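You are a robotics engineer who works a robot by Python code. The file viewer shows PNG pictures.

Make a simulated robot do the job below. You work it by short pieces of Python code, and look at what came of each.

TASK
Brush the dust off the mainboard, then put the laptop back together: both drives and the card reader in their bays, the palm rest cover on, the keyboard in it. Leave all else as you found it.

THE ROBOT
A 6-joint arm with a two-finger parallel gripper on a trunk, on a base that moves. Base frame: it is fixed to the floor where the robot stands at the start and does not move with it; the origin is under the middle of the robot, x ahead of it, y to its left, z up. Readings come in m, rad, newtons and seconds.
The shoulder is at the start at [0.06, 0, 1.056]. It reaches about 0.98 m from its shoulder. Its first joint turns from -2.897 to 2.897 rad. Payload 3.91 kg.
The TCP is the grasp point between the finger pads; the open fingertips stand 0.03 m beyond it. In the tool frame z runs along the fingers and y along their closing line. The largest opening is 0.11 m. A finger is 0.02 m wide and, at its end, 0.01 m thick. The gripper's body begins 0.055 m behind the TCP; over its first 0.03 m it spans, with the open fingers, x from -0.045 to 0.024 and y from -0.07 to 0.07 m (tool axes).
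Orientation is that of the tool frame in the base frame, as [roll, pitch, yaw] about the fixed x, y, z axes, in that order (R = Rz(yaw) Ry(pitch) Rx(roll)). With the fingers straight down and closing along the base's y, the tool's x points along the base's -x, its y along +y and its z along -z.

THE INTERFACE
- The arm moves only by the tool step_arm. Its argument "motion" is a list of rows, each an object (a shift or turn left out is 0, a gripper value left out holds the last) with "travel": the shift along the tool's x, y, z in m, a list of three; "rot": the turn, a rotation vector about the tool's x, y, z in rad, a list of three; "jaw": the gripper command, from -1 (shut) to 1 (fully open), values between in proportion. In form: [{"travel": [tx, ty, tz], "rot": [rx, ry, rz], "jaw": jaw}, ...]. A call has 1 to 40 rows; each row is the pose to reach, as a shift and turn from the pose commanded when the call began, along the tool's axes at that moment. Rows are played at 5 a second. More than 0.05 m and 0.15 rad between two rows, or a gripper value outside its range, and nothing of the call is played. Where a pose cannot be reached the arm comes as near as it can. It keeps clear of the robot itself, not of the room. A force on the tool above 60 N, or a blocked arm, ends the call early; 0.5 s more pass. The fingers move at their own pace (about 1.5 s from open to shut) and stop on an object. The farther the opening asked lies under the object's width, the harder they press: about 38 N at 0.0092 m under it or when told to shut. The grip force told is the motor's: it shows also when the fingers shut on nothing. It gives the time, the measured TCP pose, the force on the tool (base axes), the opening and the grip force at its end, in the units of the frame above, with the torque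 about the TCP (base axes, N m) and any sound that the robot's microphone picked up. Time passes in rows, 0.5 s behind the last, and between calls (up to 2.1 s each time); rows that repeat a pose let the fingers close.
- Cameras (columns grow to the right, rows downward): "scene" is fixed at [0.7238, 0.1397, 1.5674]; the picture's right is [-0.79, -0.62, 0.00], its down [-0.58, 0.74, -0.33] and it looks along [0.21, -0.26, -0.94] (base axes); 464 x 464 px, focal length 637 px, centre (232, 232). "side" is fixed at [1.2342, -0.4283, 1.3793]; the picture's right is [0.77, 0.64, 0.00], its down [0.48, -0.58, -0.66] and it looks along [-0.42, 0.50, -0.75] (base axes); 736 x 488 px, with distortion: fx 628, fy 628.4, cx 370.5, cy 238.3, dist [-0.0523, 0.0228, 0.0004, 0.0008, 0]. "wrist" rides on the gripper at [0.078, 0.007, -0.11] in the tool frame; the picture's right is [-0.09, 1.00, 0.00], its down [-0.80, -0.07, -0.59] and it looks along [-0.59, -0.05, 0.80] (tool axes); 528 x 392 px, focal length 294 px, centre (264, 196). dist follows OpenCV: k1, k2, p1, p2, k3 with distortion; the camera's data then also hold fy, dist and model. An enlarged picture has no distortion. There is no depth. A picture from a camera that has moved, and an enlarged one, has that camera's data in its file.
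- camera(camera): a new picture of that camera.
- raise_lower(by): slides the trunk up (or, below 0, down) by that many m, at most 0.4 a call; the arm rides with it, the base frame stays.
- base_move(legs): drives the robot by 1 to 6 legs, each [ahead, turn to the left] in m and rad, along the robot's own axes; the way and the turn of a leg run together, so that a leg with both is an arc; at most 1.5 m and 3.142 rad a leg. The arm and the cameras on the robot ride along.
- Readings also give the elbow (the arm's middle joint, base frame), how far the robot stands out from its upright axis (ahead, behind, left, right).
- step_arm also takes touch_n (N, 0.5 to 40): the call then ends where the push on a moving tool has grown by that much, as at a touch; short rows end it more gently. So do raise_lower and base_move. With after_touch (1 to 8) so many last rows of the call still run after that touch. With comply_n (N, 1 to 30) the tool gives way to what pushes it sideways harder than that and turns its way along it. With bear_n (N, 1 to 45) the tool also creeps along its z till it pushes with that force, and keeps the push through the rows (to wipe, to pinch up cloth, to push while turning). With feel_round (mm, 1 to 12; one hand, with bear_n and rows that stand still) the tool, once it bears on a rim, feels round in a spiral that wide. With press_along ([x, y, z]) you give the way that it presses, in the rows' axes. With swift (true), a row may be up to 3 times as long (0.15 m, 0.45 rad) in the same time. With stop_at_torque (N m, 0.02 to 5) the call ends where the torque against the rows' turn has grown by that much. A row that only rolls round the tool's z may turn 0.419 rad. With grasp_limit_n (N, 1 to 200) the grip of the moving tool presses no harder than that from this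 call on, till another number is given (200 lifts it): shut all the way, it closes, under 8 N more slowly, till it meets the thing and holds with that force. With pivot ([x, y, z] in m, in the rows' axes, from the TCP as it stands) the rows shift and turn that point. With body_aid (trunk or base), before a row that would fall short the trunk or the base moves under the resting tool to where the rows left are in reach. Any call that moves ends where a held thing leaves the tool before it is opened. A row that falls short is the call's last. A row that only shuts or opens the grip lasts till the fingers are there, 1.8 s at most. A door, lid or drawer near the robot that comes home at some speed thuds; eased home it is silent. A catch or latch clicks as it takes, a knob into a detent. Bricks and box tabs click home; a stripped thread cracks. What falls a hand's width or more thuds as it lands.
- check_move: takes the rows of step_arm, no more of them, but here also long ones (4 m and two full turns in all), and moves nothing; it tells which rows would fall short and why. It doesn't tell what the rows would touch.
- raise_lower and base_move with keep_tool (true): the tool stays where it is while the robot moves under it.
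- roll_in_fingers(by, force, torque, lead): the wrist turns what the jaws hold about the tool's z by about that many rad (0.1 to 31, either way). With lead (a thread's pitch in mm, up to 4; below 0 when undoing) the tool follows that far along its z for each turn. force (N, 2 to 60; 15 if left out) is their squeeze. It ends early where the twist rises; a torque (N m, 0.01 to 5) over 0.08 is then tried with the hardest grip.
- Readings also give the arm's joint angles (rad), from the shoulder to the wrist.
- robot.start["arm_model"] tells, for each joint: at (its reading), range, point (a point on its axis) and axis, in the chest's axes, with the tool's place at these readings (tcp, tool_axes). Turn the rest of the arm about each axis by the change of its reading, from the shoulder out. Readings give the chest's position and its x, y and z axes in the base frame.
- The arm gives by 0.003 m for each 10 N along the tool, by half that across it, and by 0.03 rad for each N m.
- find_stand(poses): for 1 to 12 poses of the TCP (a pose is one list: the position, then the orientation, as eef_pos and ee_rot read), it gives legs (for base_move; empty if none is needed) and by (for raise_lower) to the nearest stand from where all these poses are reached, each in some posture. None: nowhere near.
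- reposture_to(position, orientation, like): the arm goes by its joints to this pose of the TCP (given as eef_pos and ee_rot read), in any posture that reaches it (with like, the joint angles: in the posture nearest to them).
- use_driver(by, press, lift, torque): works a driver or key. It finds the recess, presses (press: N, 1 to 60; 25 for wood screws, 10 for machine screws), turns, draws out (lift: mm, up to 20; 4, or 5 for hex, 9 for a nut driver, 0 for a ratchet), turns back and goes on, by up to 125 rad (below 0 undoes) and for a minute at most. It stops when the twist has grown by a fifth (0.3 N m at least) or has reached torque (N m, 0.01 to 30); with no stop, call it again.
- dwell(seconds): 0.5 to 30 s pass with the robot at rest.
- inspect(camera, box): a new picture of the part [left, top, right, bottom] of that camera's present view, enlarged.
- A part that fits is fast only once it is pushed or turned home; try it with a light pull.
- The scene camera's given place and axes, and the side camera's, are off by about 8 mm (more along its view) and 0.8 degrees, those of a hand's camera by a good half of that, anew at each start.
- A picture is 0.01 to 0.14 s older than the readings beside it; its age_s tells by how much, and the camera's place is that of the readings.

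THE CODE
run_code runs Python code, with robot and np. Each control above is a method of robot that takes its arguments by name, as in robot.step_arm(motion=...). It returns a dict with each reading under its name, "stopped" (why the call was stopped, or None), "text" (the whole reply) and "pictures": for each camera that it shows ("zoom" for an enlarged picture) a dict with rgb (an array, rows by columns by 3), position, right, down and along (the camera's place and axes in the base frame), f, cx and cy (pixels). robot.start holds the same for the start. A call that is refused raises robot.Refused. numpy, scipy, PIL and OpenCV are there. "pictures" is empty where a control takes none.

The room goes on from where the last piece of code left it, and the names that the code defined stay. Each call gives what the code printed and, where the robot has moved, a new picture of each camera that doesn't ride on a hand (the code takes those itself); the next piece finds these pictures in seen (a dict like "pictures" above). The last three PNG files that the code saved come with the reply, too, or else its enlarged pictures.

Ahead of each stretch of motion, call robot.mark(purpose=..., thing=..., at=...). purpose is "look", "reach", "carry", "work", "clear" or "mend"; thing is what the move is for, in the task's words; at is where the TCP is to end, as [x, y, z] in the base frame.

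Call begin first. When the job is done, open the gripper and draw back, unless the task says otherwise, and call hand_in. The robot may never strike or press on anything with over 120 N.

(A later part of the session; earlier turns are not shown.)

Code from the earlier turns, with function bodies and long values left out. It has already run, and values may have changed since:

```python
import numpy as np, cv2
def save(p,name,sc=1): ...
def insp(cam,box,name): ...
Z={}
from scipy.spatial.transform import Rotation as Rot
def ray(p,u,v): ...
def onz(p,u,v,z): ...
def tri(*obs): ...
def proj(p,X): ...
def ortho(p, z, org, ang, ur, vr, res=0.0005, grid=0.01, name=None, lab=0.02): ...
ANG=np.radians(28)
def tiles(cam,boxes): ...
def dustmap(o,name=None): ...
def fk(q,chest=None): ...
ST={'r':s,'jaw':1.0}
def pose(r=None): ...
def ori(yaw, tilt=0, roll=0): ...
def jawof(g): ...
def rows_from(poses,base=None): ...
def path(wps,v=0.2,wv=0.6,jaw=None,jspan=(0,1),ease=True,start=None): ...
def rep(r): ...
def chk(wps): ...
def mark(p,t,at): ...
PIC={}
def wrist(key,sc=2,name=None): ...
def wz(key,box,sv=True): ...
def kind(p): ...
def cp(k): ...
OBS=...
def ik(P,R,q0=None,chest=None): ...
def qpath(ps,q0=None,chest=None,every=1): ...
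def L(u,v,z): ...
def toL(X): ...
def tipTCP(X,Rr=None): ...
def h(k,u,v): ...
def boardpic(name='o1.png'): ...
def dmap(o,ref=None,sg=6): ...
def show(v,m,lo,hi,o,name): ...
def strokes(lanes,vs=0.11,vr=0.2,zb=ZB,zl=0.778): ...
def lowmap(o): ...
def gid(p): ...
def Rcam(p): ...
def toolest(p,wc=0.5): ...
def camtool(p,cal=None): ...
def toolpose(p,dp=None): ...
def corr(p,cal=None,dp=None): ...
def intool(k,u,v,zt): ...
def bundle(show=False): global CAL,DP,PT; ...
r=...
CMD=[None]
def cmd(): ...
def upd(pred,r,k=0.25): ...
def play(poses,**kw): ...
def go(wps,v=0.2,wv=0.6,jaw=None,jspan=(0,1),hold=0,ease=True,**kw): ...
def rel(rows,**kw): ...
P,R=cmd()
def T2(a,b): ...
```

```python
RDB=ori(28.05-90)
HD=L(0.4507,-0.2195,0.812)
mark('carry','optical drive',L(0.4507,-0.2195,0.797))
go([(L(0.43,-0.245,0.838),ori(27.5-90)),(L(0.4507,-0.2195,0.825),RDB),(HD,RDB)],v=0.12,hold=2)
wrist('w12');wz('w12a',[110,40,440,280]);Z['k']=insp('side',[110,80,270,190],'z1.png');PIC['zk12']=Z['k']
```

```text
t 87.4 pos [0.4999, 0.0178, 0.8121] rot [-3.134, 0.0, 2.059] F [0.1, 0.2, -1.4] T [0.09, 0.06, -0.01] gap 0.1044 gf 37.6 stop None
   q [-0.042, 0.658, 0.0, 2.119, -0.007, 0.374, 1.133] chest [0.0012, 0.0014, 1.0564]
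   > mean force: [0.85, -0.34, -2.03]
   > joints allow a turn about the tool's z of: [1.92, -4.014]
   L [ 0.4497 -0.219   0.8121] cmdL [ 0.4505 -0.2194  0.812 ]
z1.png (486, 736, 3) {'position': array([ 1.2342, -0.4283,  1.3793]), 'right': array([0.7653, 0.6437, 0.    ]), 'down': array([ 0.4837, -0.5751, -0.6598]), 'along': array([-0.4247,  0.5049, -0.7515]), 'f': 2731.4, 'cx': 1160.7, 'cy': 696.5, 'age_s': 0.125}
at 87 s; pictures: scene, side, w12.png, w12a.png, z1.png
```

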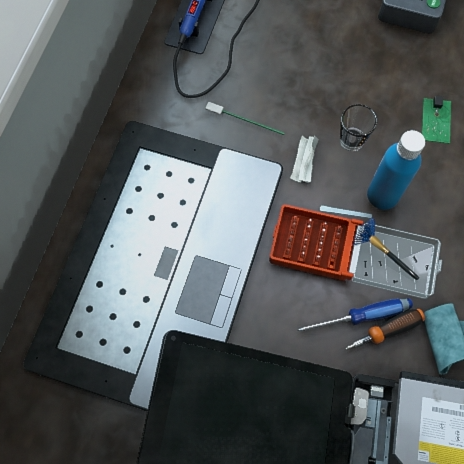

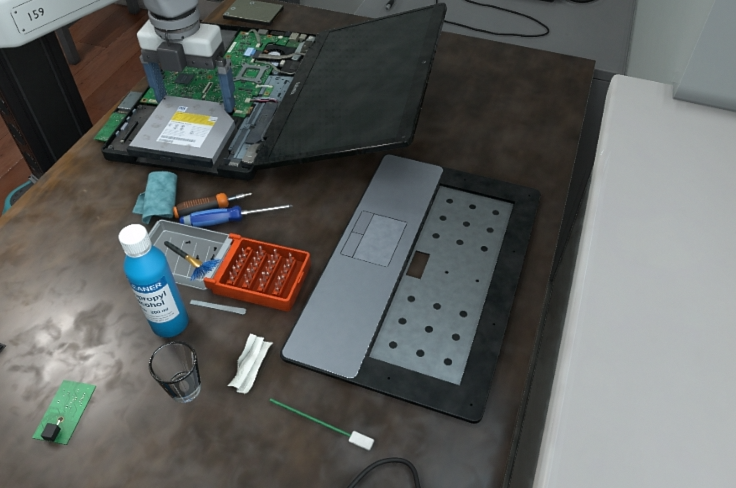

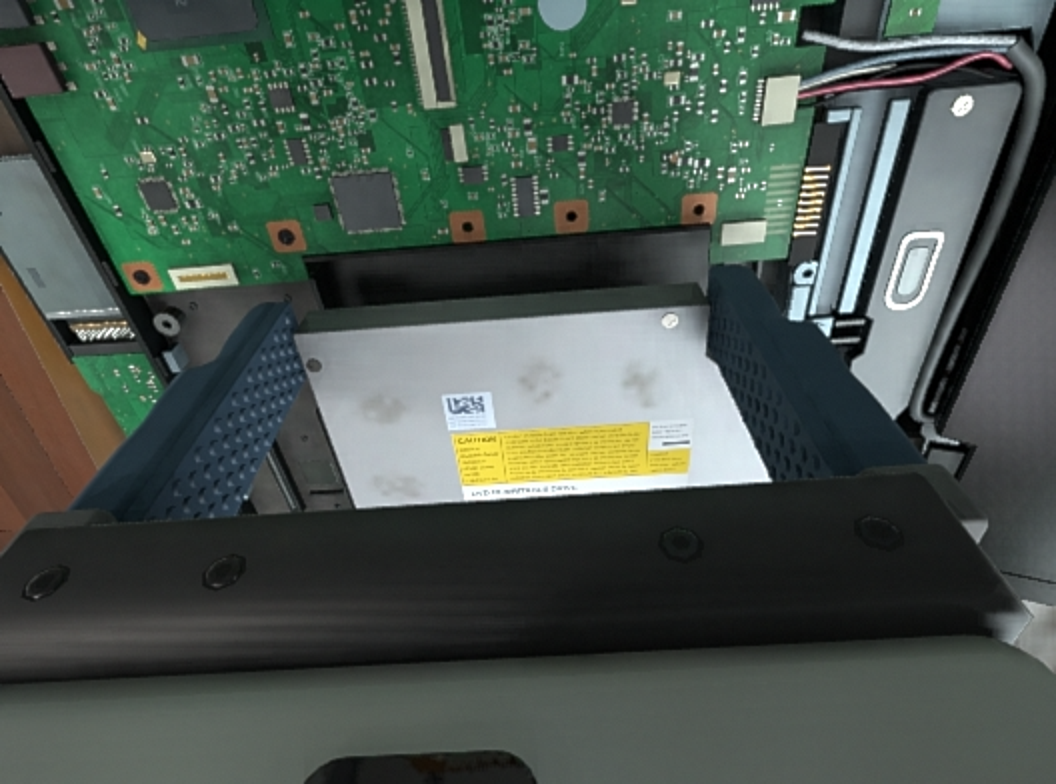

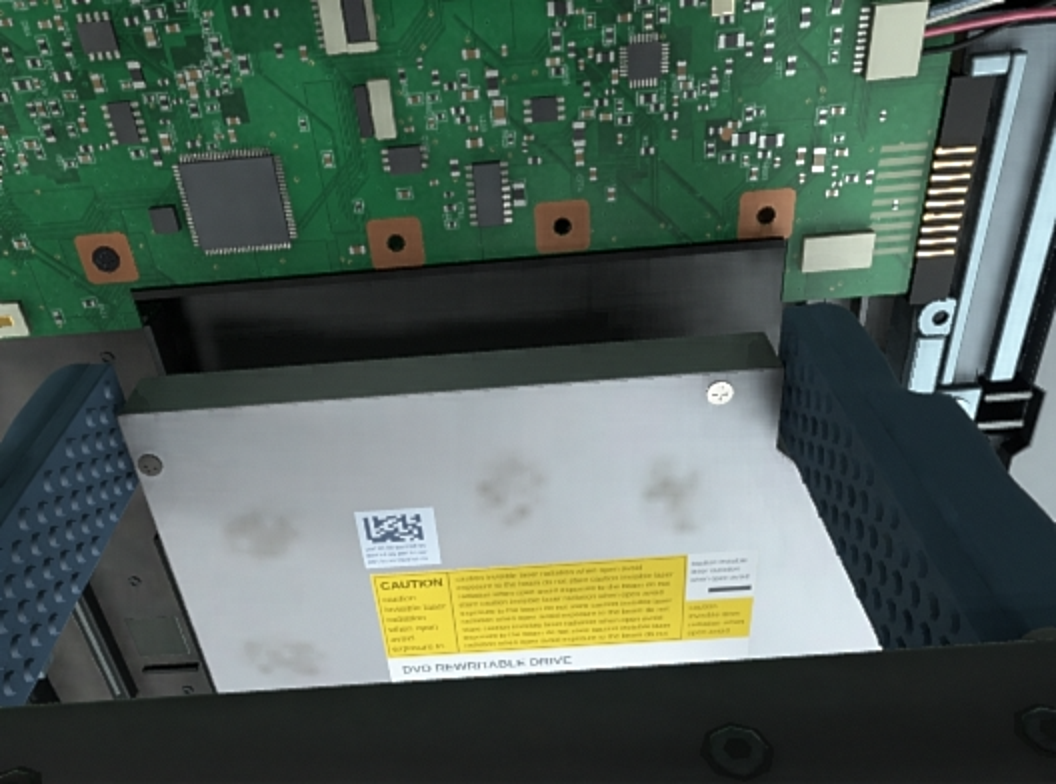

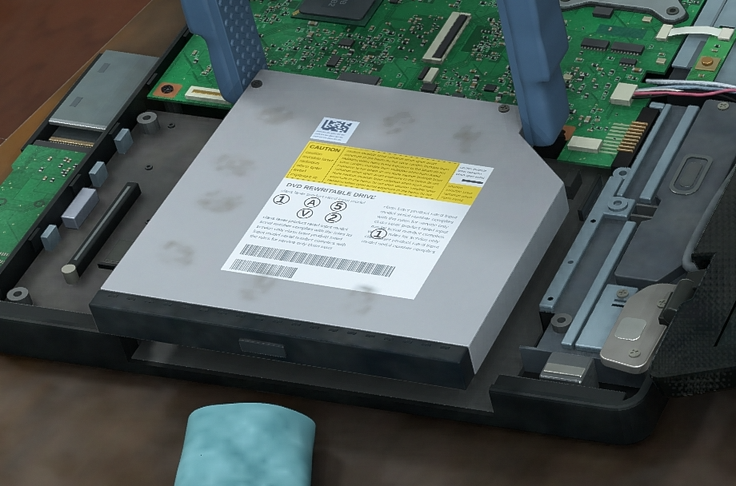

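```python
OBS['bs2'].append(h('w12a',105,259));OBS['bs1'].append(h('w12',141,276));OBS['boss2'].append(h('w12',167,324));OBS['disc'].append(h('w12',562,7))
OBS['d12s1']=[h('w12a',150,465),('zk12',256,84)];OBS['d12s2']=[h('w12a',720,392),('zk12',503,108)]
OBS['fl3'].append(h('w12a',135,581)) if False else None
bundle()
P,R=toolpose(PIC['w12']);print('tool',toL(P),Rot.from_matrix(R).as_euler('xyz',degrees=True))
for n in ['d12s1','d12s2','bs2','boss','boss2']: print(n,toL(PT[n]))
zt=(PT['d12s1'][2]+PT['d12s2'][2])/2-0.0003
for n,uv in {'R':(262,69),'front':(101,290),'D':(469,347),'C':(563,164)}.items(): print(n,toL(onz(cp('zk12'),*uv,zt)))
for n,uv in {'R':(121,415),'front':(218,692),'A':(781,366)}.items(): print(n,toL(onz(cp('w12a'),uv[0]/2,uv[1]/2,zt)))
for uv in [(185,502),(995,433),(160,505)]: print('wall foot',toL(onz(cp('w4a'),uv[0]/2,uv[1]/2,PT['boss'][2]-0.0087)))
for uv in [(135,291),(785,239),(782,302),(158,345)]: print('board edge',toL(onz(cp('w12a'),uv[0]/2,uv[1]/2,PT['hA'][2])))
```

```text
cal [[ 0.0062 -0.0015  0.0047 -0.004   0.0053  0.0011]
 [-0.0022 -0.0034  0.      0.0016  0.0028  0.0025]
 [-0.0031 -0.0001 -0.004   0.0052 -0.0042  0.0034]] finger [0.0096 0.0299 0.0009] cost 31.825085002717085
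worst mm [(('pcb1', 'C0'), 1.1), (('disc', 'w12'), 1.0), (('collar', 'zf'), 0.9), (('ortip', 'w1'), 0.8), (('yel', 'w1b'), 0.8), (('yel', 'w0'), 0.7)] median 0.14942526892746355
tool [ 0.4498 -0.2189  0.8114] [-179.5574   -0.0109  117.9092]
d12s1 [ 0.4001 -0.2243  0.7893]
d12s2 [ 0.492  -0.2188  0.7888]
bs2 [ 0.3938 -0.1978  0.7661]
boss [ 0.3501 -0.3237  0.7652]
boss2 [ 0.3491 -0.2217  0.7651]
R [ 0.3979 -0.2148  0.7887]
front [ 0.3969 -0.3406  0.7887]
D [ 0.5272 -0.3423  0.7887]
C [ 0.5239 -0.2449  0.7887]
R [ 0.3982 -0.2149  0.7887]
front [ 0.3968 -0.2789  0.7887]
A [ 0.5012 -0.215   0.7887]
wall foot [ 0.3971 -0.3344  0.7565]
wall foot [ 0.3968 -0.2064  0.7565]
wall foot [ 0.3973 -0.3385  0.7565]
board edge [ 0.3967 -0.2039  0.7658]
board edge [ 0.5063 -0.2042  0.7658]
board edge [ 0.5069 -0.2154  0.7658]
board edge [ 0.3976 -0.2143  0.7658]
at 87 s; pictures: none, as the robot has not moved
```

```python
rv=[0,0.022,-0.006]
r=rel([([0,0.0009,0.002],rv),([0,0.0009,0.008],rv),([0,0.0009,0.012],rv),([0,0.0009,0.015],rv),([0,0.0009,0.018],rv)],touch_n=3)
wz('w13a',[110,40,440,280]);Z['k']=insp('side',[110,80,270,190],'z1.png')
```

```text
t 89.0 pos [0.5009, 0.0169, 0.7982] rot [-3.14, -0.022, 2.068] F [-0.8, -0.8, -0.9] T [0.12, 0.01, 0.0] gap 0.1044 gf 37.5 stop stopped in row 5: the force on the tool changed by as much as was asked; the commanded pose now lies on the row's line, as far along as the tool got
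   q [-0.031, 0.693, 0.0, 2.108, 0.054, 0.354, 1.056] chest [0.0012, 0.0014, 1.0563]
   > joints allow a turn about the tool's z of: [1.92, -4.014]
   > stopped in row 5: the force on the tool changed by as much as was asked; the commanded pose now lies on the row's line, as far along as the tool got
   L [ 0.4502 -0.2202  0.7982] cmdL [ 0.4502 -0.2202  0.7982]
z1.png (486, 736, 3) {'position': array([ 1.2342, -0.4283,  1.3793]), 'right': array([0.7653, 0.6437, 0.    ]), 'down': array([ 0.4837, -0.5751, -0.6598]), 'along': array([-0.4247,  0.5049, -0.7515]), 'f': 2731.4, 'cx': 1160.7, 'cy': 696.5, 'age_s': 0.107}
at 89 s; pictures: scene, side, w13a.png, z1.png
```

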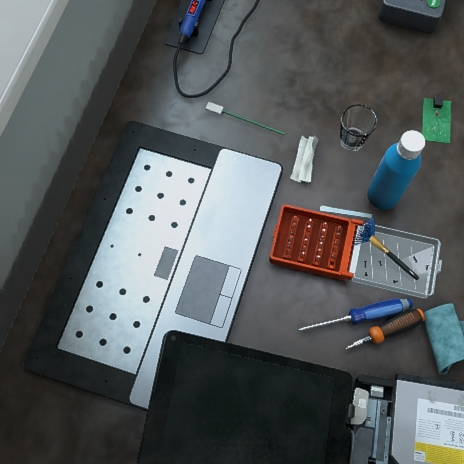

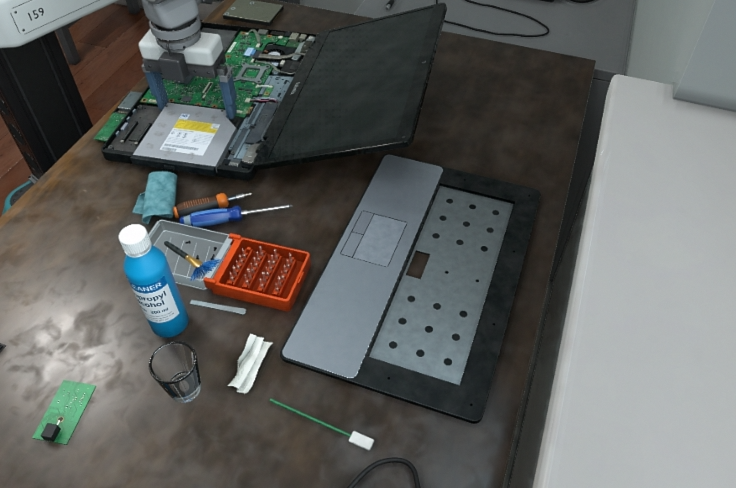

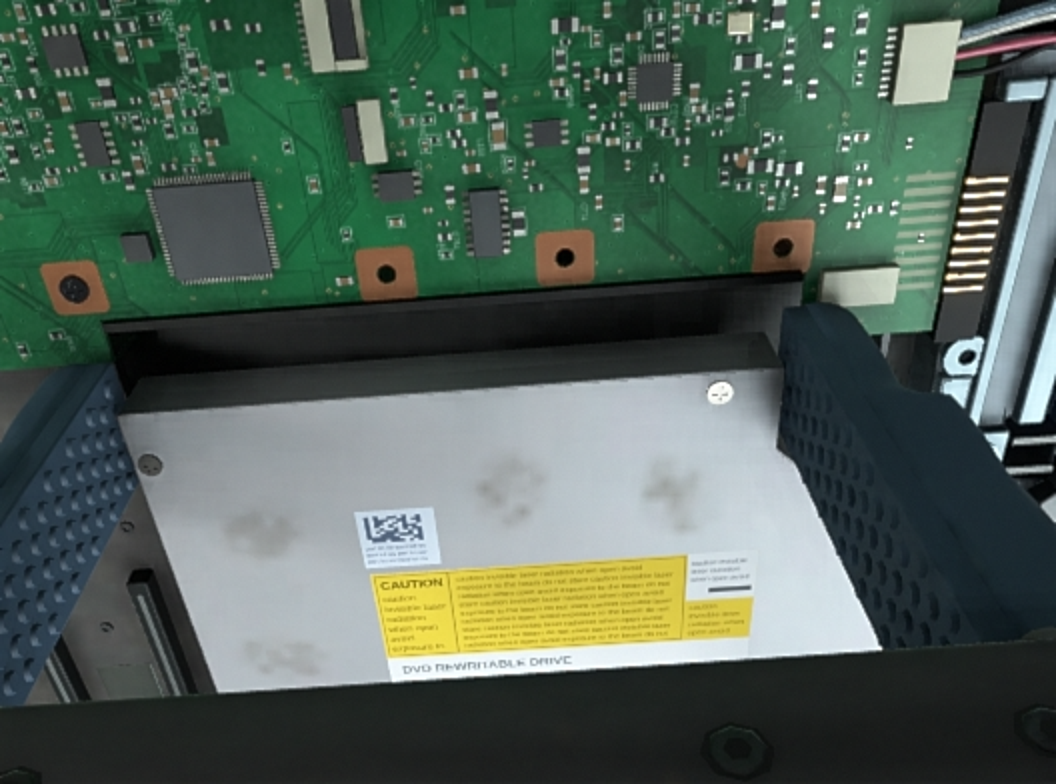

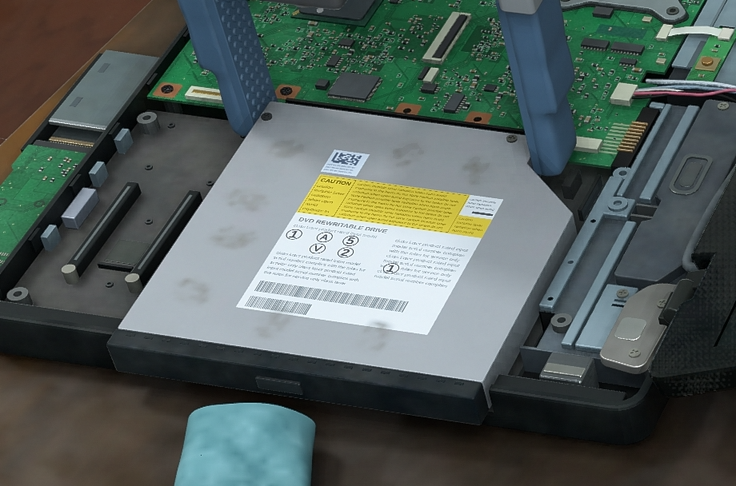

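```python
P,R=cmd()
mark('clear','optical drive',P+[0,0,0.03])
rel([([0,0,0],None,1)])
PB=L(0.4635,-0.367,0.7895)
mark('reach','optical drive',PB)
go([(P+[0,0,0.022],RDB),(L(0.46,-0.31,0.828),RDB),(L(0.4635,-0.367,0.812),RDB),(L(0.4635,-0.367,0.80),RDB)],v=0.15,jaw=jawof(0.09),jspan=(0.2,0.7))
wrist('w14');Z['k']=insp('side',[110,100,270,210],'z1.png');PIC['zk14']=Z['k']
```

```text
t 89.6 pos [0.5011, 0.0169, 0.7982] rot [-3.14, -0.022, 2.068] F [-0.5, -0.6, 0.4] T [0.01, -0.05, -0.01] gap 0.1099 gf 0.1 stop None
   q [-0.03, 0.693, 0.0, 2.108, 0.058, 0.353, 1.052] chest [0.0011, 0.0014, 1.0564]
   > mean force: [-0.35, -0.37, -0.22]
   > joints allow a turn about the tool's z of: [1.92, -4.014]
   L [ 0.4504 -0.2203  0.7982] cmdL [ 0.4502 -0.2203  0.7982]
t 91.8 pos [0.5814, -0.1059, 0.8009] rot [-3.136, -0.004, 2.058] F [-0.2, -0.5, 0.4] T [0.02, -0.02, -0.02] gap 0.0899 gf 0.0 stop None
   q [0.202, 0.801, 0.0, 1.813, -0.002, 0.532, 0.883] chest [0.0012, 0.0014, 1.0564]
   > joints allow a turn about the tool's z of: [2.094, -3.84]
   L [ 0.4636 -0.3665  0.8009] cmdL [ 0.4635 -0.3669  0.8002]
z1.png (486, 736, 3) {'position': array([ 1.2342, -0.4283,  1.3793]), 'right': array([0.7653, 0.6437, 0.    ]), 'down': array([ 0.4837, -0.5751, -0.6598]), 'along': array([-0.4247,  0.5049, -0.7515]), 'f': 2737.6, 'cx': 1162.1, 'cy': 609.7, 'age_s': 0.105}
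at 92 s; pictures: scene, side, w14.png, z1.png
```

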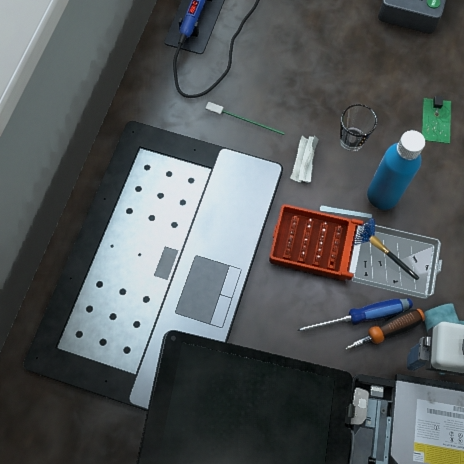

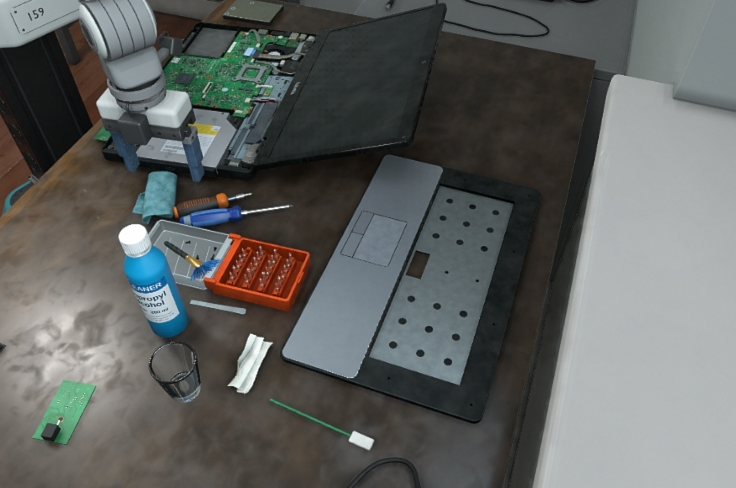

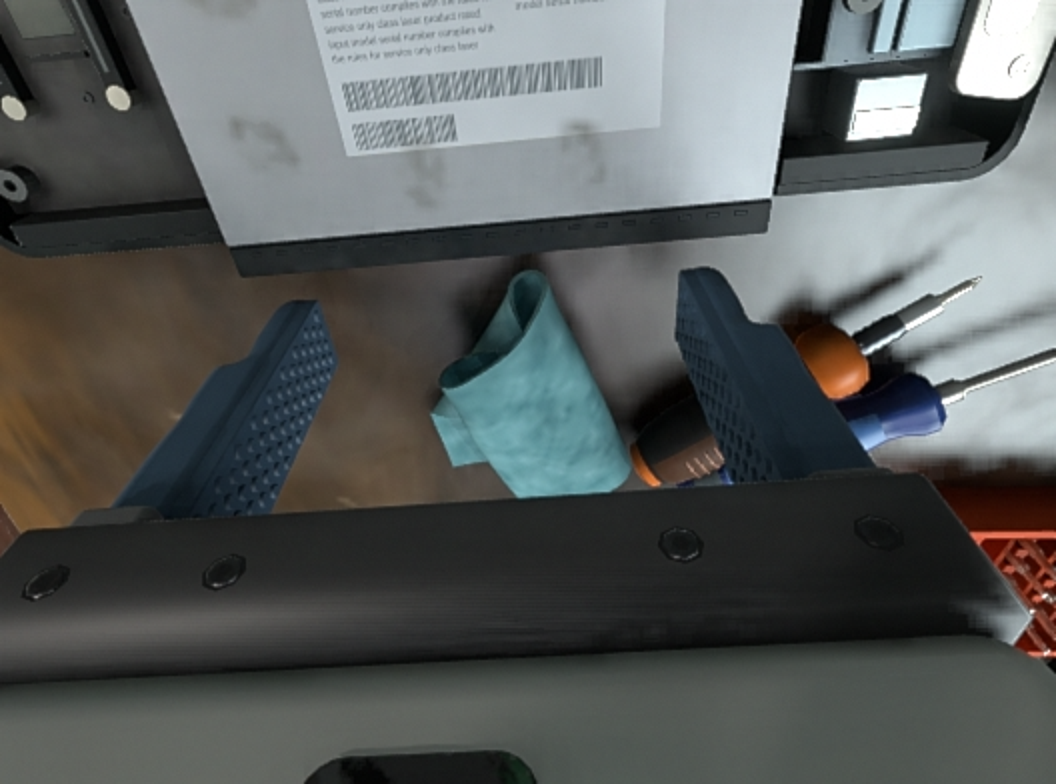

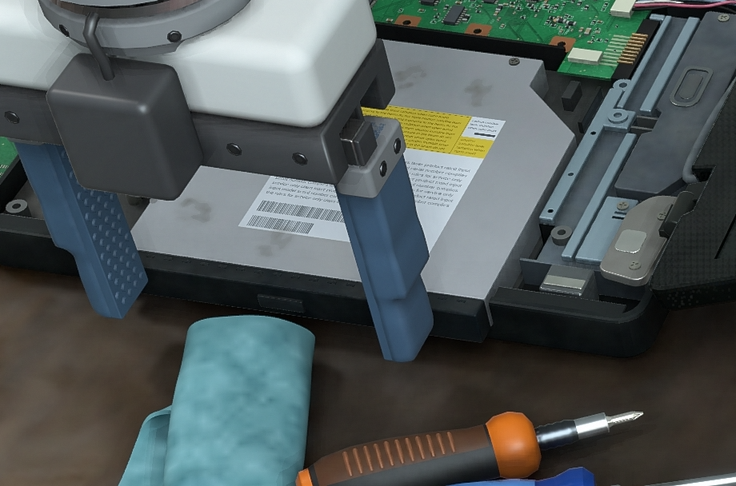

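```python
for uv in [(240,276),(767,233),(775,195),(220,243)]: print(toL(onz(cp('w14'),uv[0]/2,uv[1]/2,0.7695)))
mark('work','optical drive',L(0.4635,-0.347,0.7895))
ps=[(L(0.4635,v,z),RDB,None) for v,z in [(-0.366,0.795),(-0.364,0.790),(-0.360,0.7895),(-0.356,0.7895),(-0.353,0.7895),(-0.350,0.7895),(-0.348,0.7895),(-0.346,0.7895),(-0.3445,0.7895)]]
r=play(ps,touch_n=12)
wrist('w15');Z['k']=insp('side',[110,100,270,210],'z1.png');PIC['zk15']=Z['k']
```

```text
[ 0.3991 -0.3488  0.7695]
[ 0.5295 -0.3488  0.7695]
[ 0.53   -0.3397  0.7695]
[ 0.3976 -0.3399  0.7695]
t 94.5 pos [0.5724, -0.091, 0.789] rot [-3.137, 0.009, 2.057] F [1.2, -3.6, 0.3] T [-0.05, -0.03, 0.04] gap 0.0899 gf 0.1 stop stopped in row 9: the force on the tool changed by as much as was asked; the commanded pose now lies on the row's line, as far along as the tool got
   q [0.171, 0.808, 0.0, 1.85, -0.021, 0.483, 0.934] chest [0.0013, 0.0012, 1.0564]
   > joints allow a turn about the tool's z of: [2.094, -3.84]
   > stopped in row 9: the force on the tool changed by as much as was asked; the commanded pose now lies on the row's line, as far along as the tool got
   L [ 0.4627 -0.3491  0.789 ] cmdL [ 0.4627 -0.3491  0.789 ]
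z1.png (486, 736, 3) {'position': array([ 1.2342, -0.4283,  1.3793]), 'right': array([0.7653, 0.6437, 0.    ]), 'down': array([ 0.4837, -0.5751, -0.6598]), 'along': array([-0.4247,  0.5049, -0.7515]), 'f': 2737.6, 'cx': 1162.1, 'cy': 609.7, 'age_s': 0.13}
at 94 s; pictures: scene, side, w15.png, z1.png
```

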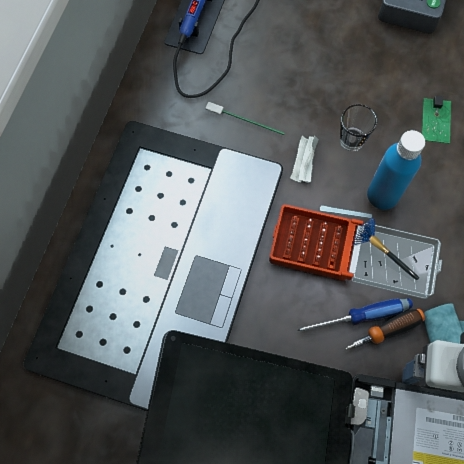

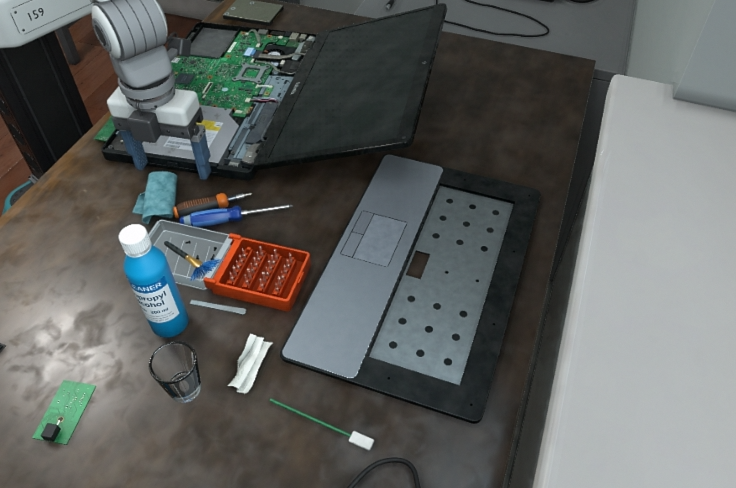

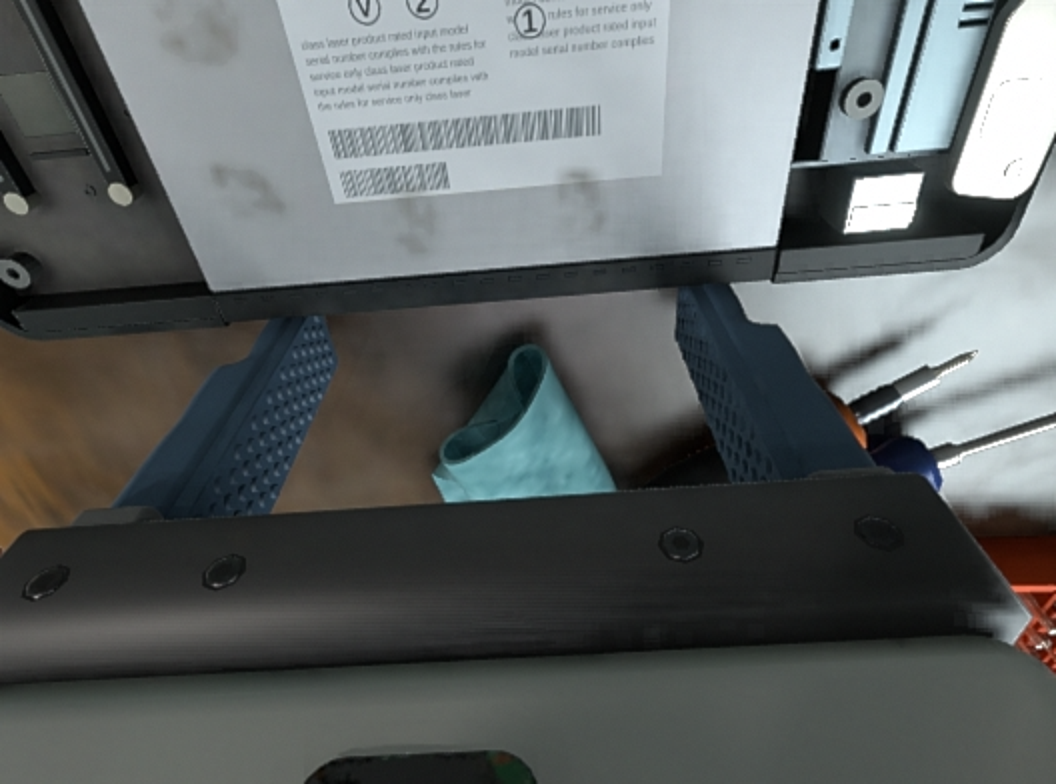

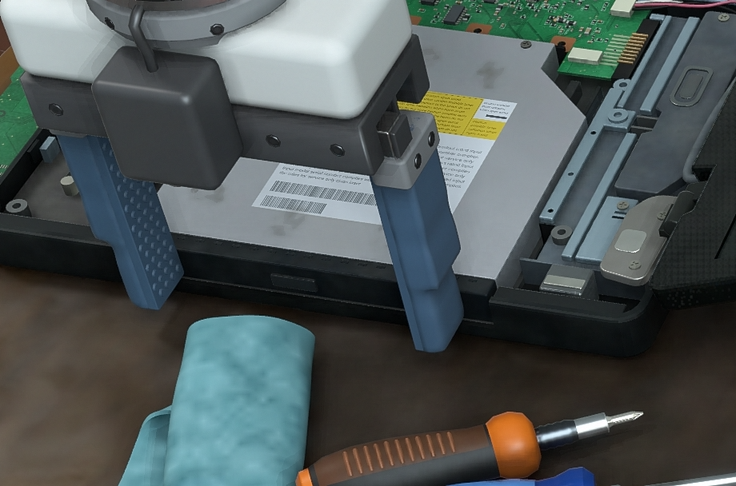

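```python
print(ST['r']['text'])
Z['k']=insp('side',[190,95,260,140],'z1.png');PIC['zk15b']=Z['k']
wz('w15a',[340,100,440,170]);wz('w15b',[60,110,160,185])
for uv in [(214,293),(778,246),(228,323),(774,281)]: print(toL(onz(cp('w15'),uv[0]/2,uv[1]/2,0.7695)))
print(toL(onz(cp('zk15'),526,44,0.7697)),toL(onz(cp('zk14'),513,61,0.7697)))
```

```text
t: 94.5
eef_pos: [0.5724, -0.091, 0.789]
ee_rot: [-3.137, 0.009, 2.057]
wrist_force: [1.2, -3.6, 0.3]
ft_torque: [-0.05, -0.03, 0.04]
finger_gap: 0.0899
grip_force: 0.1
joint angles: [0.171, 0.808, 0.0, 1.85, -0.021, 0.483, 0.934]
elbow: [0.3675, -0.0555, 1.3067]
joints allow a turn about the tool's z of: [2.094, -3.84]
trunk travel left (down, up): [-0.481, 0.129]
robot x, y, heading: [0.0024, -0.0021, 0.002]
stands out: [0.634, 0.26, 0.263, 0.263]
chest position: [0.0013, 0.0012, 1.0564]
chest axes: [[1.0, 0.0, -0.0003], [0.0, 1.0, 0.0002], [0.0003, -0.0002, 1.0]]
stopped in row 9: the force on the tool changed by as much as was asked; the commanded pose now lies on the row's line, as far along as the tool got
z1.png (486, 736, 3) {'position': array([ 1.2342, -0.4283,  1.3793]), 'right': array([0.7653, 0.6437, 0.    ]), 'down': array([ 0.4837, -0.5751, -0.6598]), 'along': array([-0.4247,  0.5049, -0.7515]), 'f': 6510.9, 'cx': 1885.7, 'cy': 1502.1, 'age_s': 0.13}
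[ 0.3981 -0.3305  0.7695]
[ 0.5283 -0.3306  0.7695]
[ 0.3982 -0.3386  0.7695]
[ 0.5288 -0.3392  0.7695]
[ 0.4926 -0.2071  0.7697] [ 0.4915 -0.2175  0.7697]
at 94 s; pictures: z1.png, w15a.png, w15b.png
```

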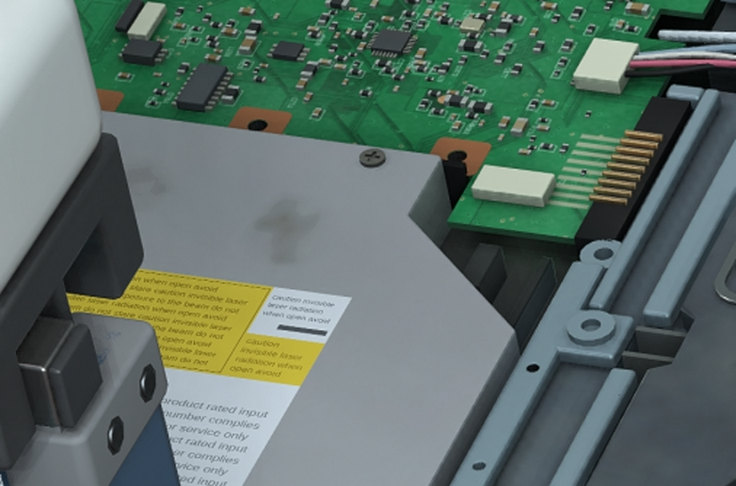

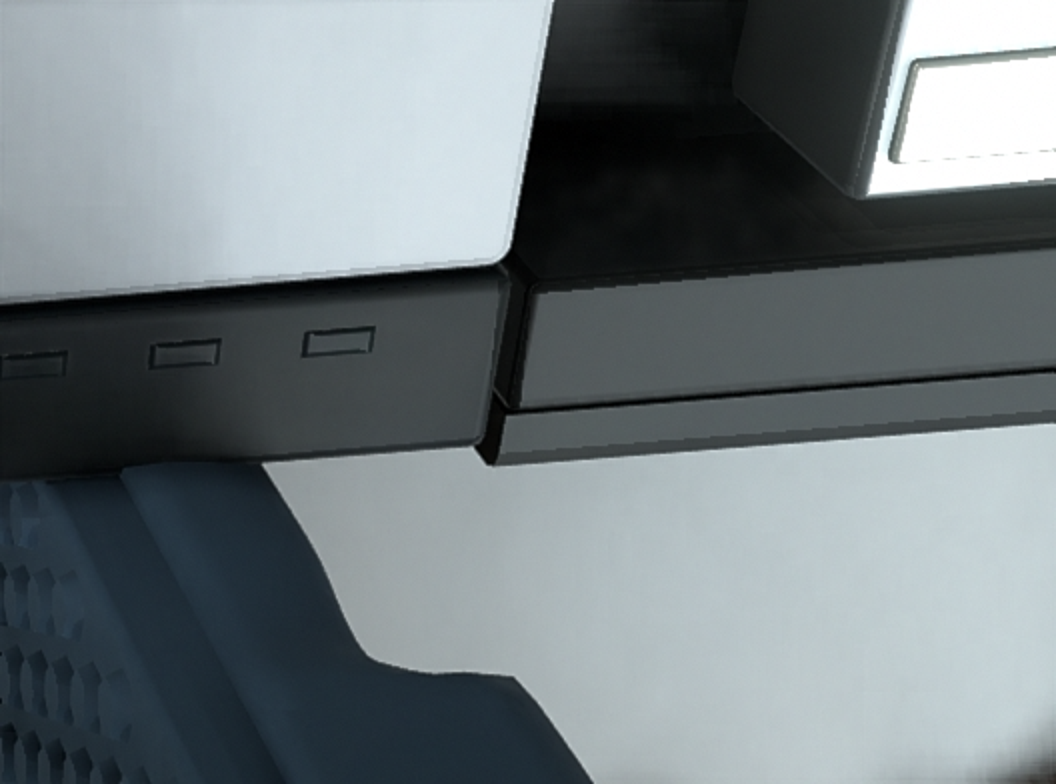

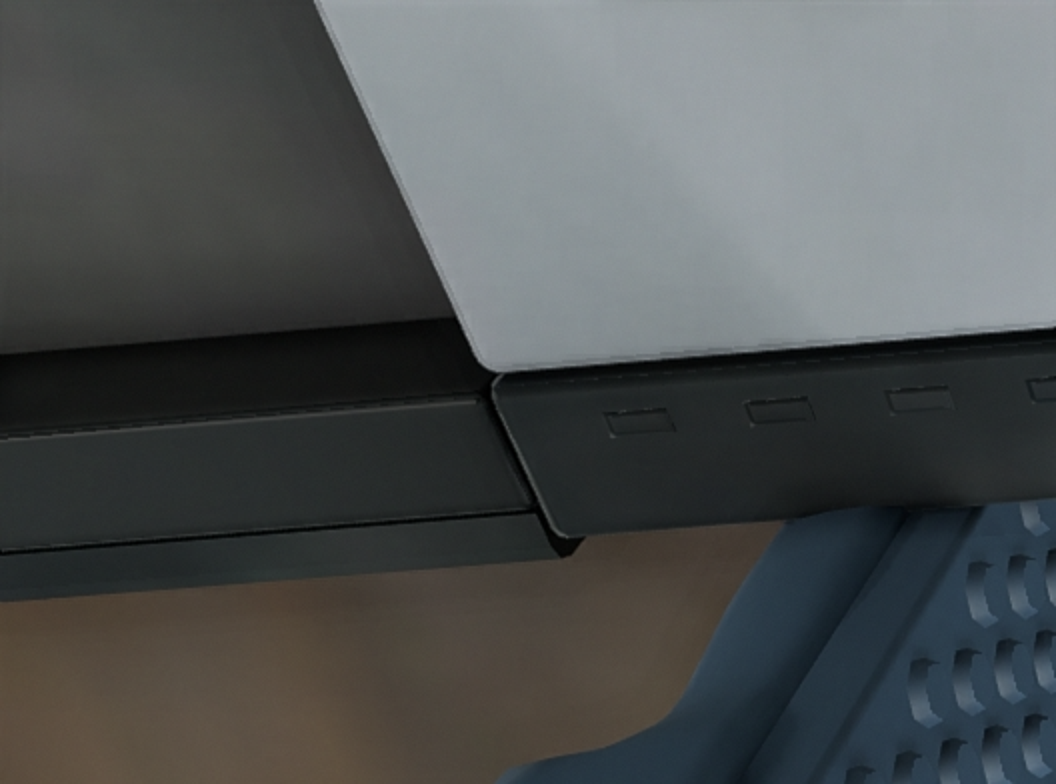

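```python
OBS['boss2'].append(h('w6a',476,624));OBS['bs1'].append(h('w6a',621,630))
OBS['crc']=[('zd',118,325),('zh',261,187),h('w5a',99,253)]
OBS['ring1']=[h('w5a',453,286),h('w6a',49,278),('zd',197,248)]
OBS['ring2']=[h('w5a',488,431),h('w6a',87,410),('zd',252,251)]
OBS['crstep']=[h('w5a',660,200),h('w6a',231,200)]
OBS['crp']=[h('w5a',793,193),h('w6a',349,195),('zd',235,170)]
OBS['crr']=[h('w5a',733,328),h('w6a',301,317)]
OBS['slot1']=[h('w6a',618,227),('zd',301,111)];OBS['slot2']=[h('w6a',828,216),('zd',338,66)]
OBS['cageF']=[h('w6a',930,164),('zd',341,41)]
OBS['boss'].append(h('w5',149,512))
bundle()
for n in ['crc','ring1','ring2','crstep','crp','crr','slot1','slot2','cageF','boss','boss2','pin1','pin2','bs1','fl2']: print(n,toL(PT[n]))
ortho([cp('w5'),cp('w6'),cp('w6a'),cp('w5a')],PT['ring1'][2],(0,0),ANG,(0.27,0.36),(-0.32,-0.16),res=0.000125,grid=0.005,lab=0.01,name='o1.png');
ortho([cp('w4'),cp('w4a')],0.765,(0,0),ANG,(0.33,0.41),(-0.345,-0.185),res=0.000125,grid=0.005,lab=0.01,name='o2.png');
```

```text
cal [[ 0.0063 -0.0015  0.0048 -0.0041  0.0051  0.001 ]
 [-0.0022 -0.0033 -0.0002  0.0015  0.0029  0.003 ]
 [-0.0033 -0.0001 -0.004   0.0053 -0.004   0.0037]] finger [0.0096 0.0299 0.0009] cost 36.32080967584176
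worst mm [(('pcb1', 'C0'), 1.2), (('disc', 'w12'), 1.0), (('collar', 'zf'), 0.9), (('ortip', 'w1'), 0.8), (('yel', 'w1b'), 0.8), (('boss', 'w5'), 0.8)] median 0.13979828126523983
crc [ 0.3067 -0.3021  0.756 ]
ring1 [ 0.3121 -0.2686  0.756 ]
ring2 [ 0.3262 -0.2668  0.7559]
crstep [ 0.3055 -0.2481  0.7557]
crp [ 0.3058 -0.2355  0.7558]
crr [ 0.318  -0.2424  0.756 ]
slot1 [ 0.3111 -0.2076  0.756 ]
slot2 [ 0.3115 -0.1859  0.7557]
cageF [ 0.307  -0.1747  0.7556]
boss [ 0.3501 -0.3237  0.7651]
boss2 [ 0.3492 -0.2217  0.765 ]
pin1 [ 0.361  -0.3076  0.7649]
pin2 [ 0.385  -0.3079  0.7649]
bs1 [ 0.3501 -0.2057  0.7667]
fl2 [ 0.3731 -0.2726  0.7604]
at 94 s; pictures: o1.png, o2.png
```

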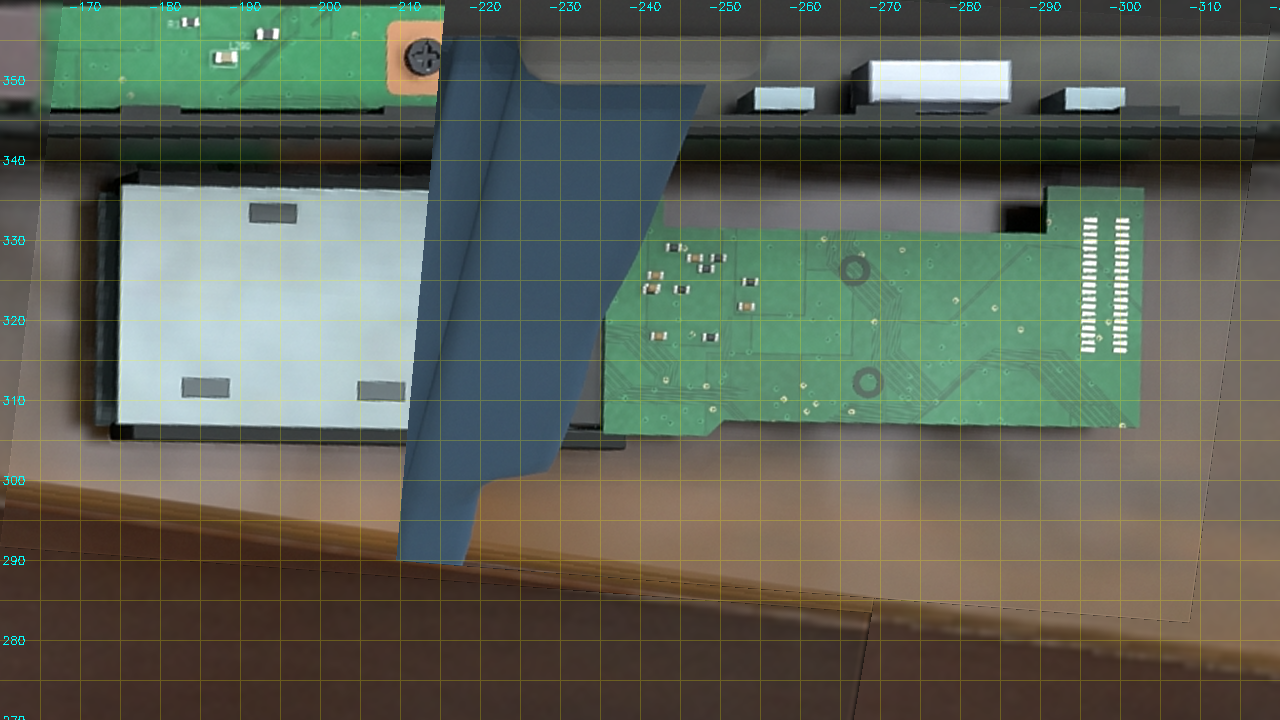

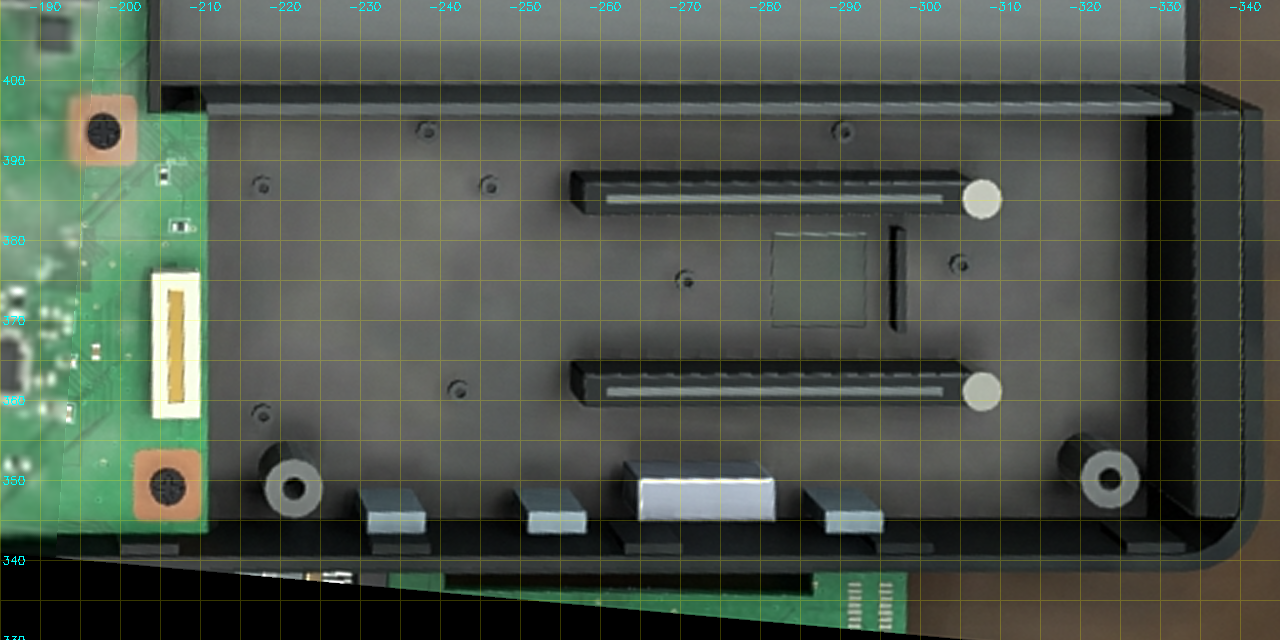

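```python
def intoolx(k,u,v,xt):
    o,d=ray(camtool(PIC[k]),u/2,v/2);return o+d*(xt-o[0])/d[0]
for uv in [(580,397),(660,391),(695,410),(718,548),(768,553),(790,680),(815,783),(343,417),(250,430),(225,480),(198,590),(130,602)]: print(uv,intoolx('w2a',*uv,0.008))
print('rim',T2(h('w4a',166,481),('zd',384,409)))
for nm,a in {'block':(h('w4a',447,91),('zd',279,268)),'block2':(h('w4a',563,108),('zd',329,232)),'conn':(h('w4a',939,138),('zd',449,101)),'conn2':(h('w4a',990,268),('zd',519,98)),'rail':(h('w4a',616,200),('zd',386,223))}.items(): print(nm,T2(*a))
Z['k']=insp('side',[88,85,178,145],'z1.png')
```

```text
(580, 397) [0.008  0.0106 0.0333]
(660, 391) [0.008  0.018  0.0332]
(695, 410) [0.008  0.0209 0.0289]
(718, 548) [0.008  0.0209 0.0051]
(768, 553) [0.008  0.0246 0.0038]
(790, 680) [ 0.008   0.0243 -0.0129]
(815, 783) [ 0.008   0.0246 -0.0241]
(343, 417) [ 0.008  -0.0114  0.0331]
(250, 430) [ 0.008  -0.0199  0.032 ]
(225, 480) [ 0.008  -0.0208  0.0227]
(198, 590) [ 0.008  -0.0202  0.0047]
(130, 602) [ 0.008  -0.0254  0.0037]
rim (array([ 0.3975, -0.3297,  0.767 ]), [0.0005, 0.0005])
block (array([ 0.3448, -0.2817,  0.7648]), [0.0, 0.0])
block2 (array([ 0.3493, -0.2645,  0.7645]), [0.0009, 0.0009])
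conn (array([ 0.3591, -0.2095,  0.7679]), [0.0002, 0.0002])
conn2 (array([ 0.377 , -0.2037,  0.7673]), [0.0, 0.0])
rail (array([ 0.3626, -0.2581,  0.7646]), [0.0007, 0.0007])
z1.png (486, 736, 3) {'position': array([ 1.2342, -0.4283,  1.3793]), 'right': array([0.7653, 0.6437, 0.    ]), 'down': array([ 0.4837, -0.5751, -0.6598]), 'along': array([-0.4247,  0.5049, -0.7515]), 'f': 4968.9, 'cx': 2267.8, 'cy': 1229.3, 'age_s': 0.13}
at 94 s; pictures: z1.png
```

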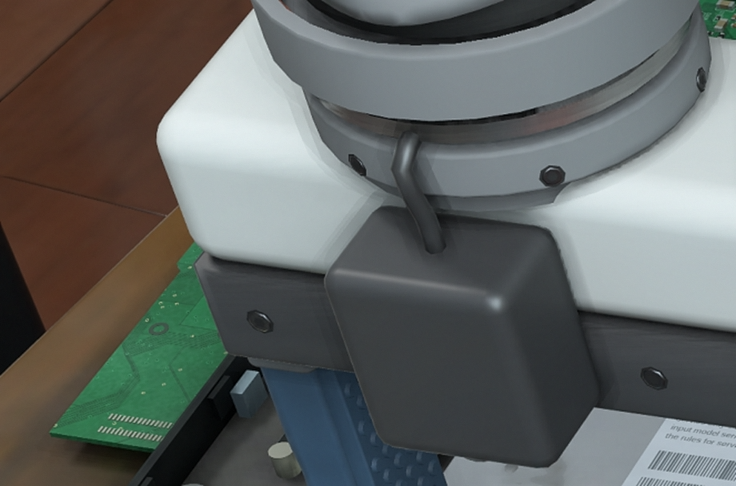

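```python
P,R=cmd()
RC1=ori(28-90)
e=L(0.3205,-0.207,0.786)
mark('reach','card reader',e)
go([(L(0.462,-0.354,0.812),RC1),(L(0.40,-0.30,0.835),RC1),(L(0.322,-0.212,0.825),RC1),(L(0.3205,-0.207,0.797),RC1)],v=0.17,jaw=jawof(0.004),jspan=(0.15,0.85))
r=go([(L(0.3205,-0.207,0.782),RC1)],v=0.02,touch_n=3)
wrist('w16');Z['k']=insp('side',[70,60,200,160],'z1.png')
```

```text
t 96.8 pos [0.3801, -0.0319, 0.7979] rot [-3.141, -0.005, 2.064] F [-0.6, 0.2, -0.6] T [-0.02, 0.03, -0.02] gap 0.0044 gf 0.1 stop None
   q [0.103, 0.585, 0.0, 2.468, 0.049, 0.091, 0.927] chest [0.0012, 0.0014, 1.0564]
   > joints allow a turn about the tool's z of: [2.269, -4.014]
   L [ 0.3206 -0.2066  0.7979] cmdL [ 0.3205 -0.2069  0.7972]
t 98.5 pos [0.3822, -0.0315, 0.7865] rot [-3.141, -0.005, 2.064] F [0.1, 0.2, 0.6] T [0.01, 0.0, 0.01] gap 0.0044 gf 0.5 stop stopped in row 6: the force on the tool changed by as much as was asked; the commanded pose now lies on the row's line, as far along as the tool got
   q [0.103, 0.623, 0.0, 2.461, 0.075, 0.061, 0.901] chest [0.0011, 0.0014, 1.0563]
   > joints allow a turn about the tool's z of: [2.443, -4.014]
   > stopped in row 6: the force on the tool changed by as much as was asked; the commanded pose now lies on the row's line, as far along as the tool got
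   L [ 0.3227 -0.2072  0.7865] cmdL [ 0.3227 -0.2072  0.7865]
z1.png (486, 736, 3) {'position': array([ 1.2342, -0.4283,  1.3793]), 'right': array([0.7653, 0.6437, 0.    ]), 'down': array([ 0.4837, -0.5751, -0.6598]), 'along': array([-0.4247,  0.5049, -0.7515]), 'f': 2983.0, 'cx': 1500.1, 'cy': 859.9, 'age_s': 0.116}
at 98 s; pictures: scene, side, w16.png, z1.png
```

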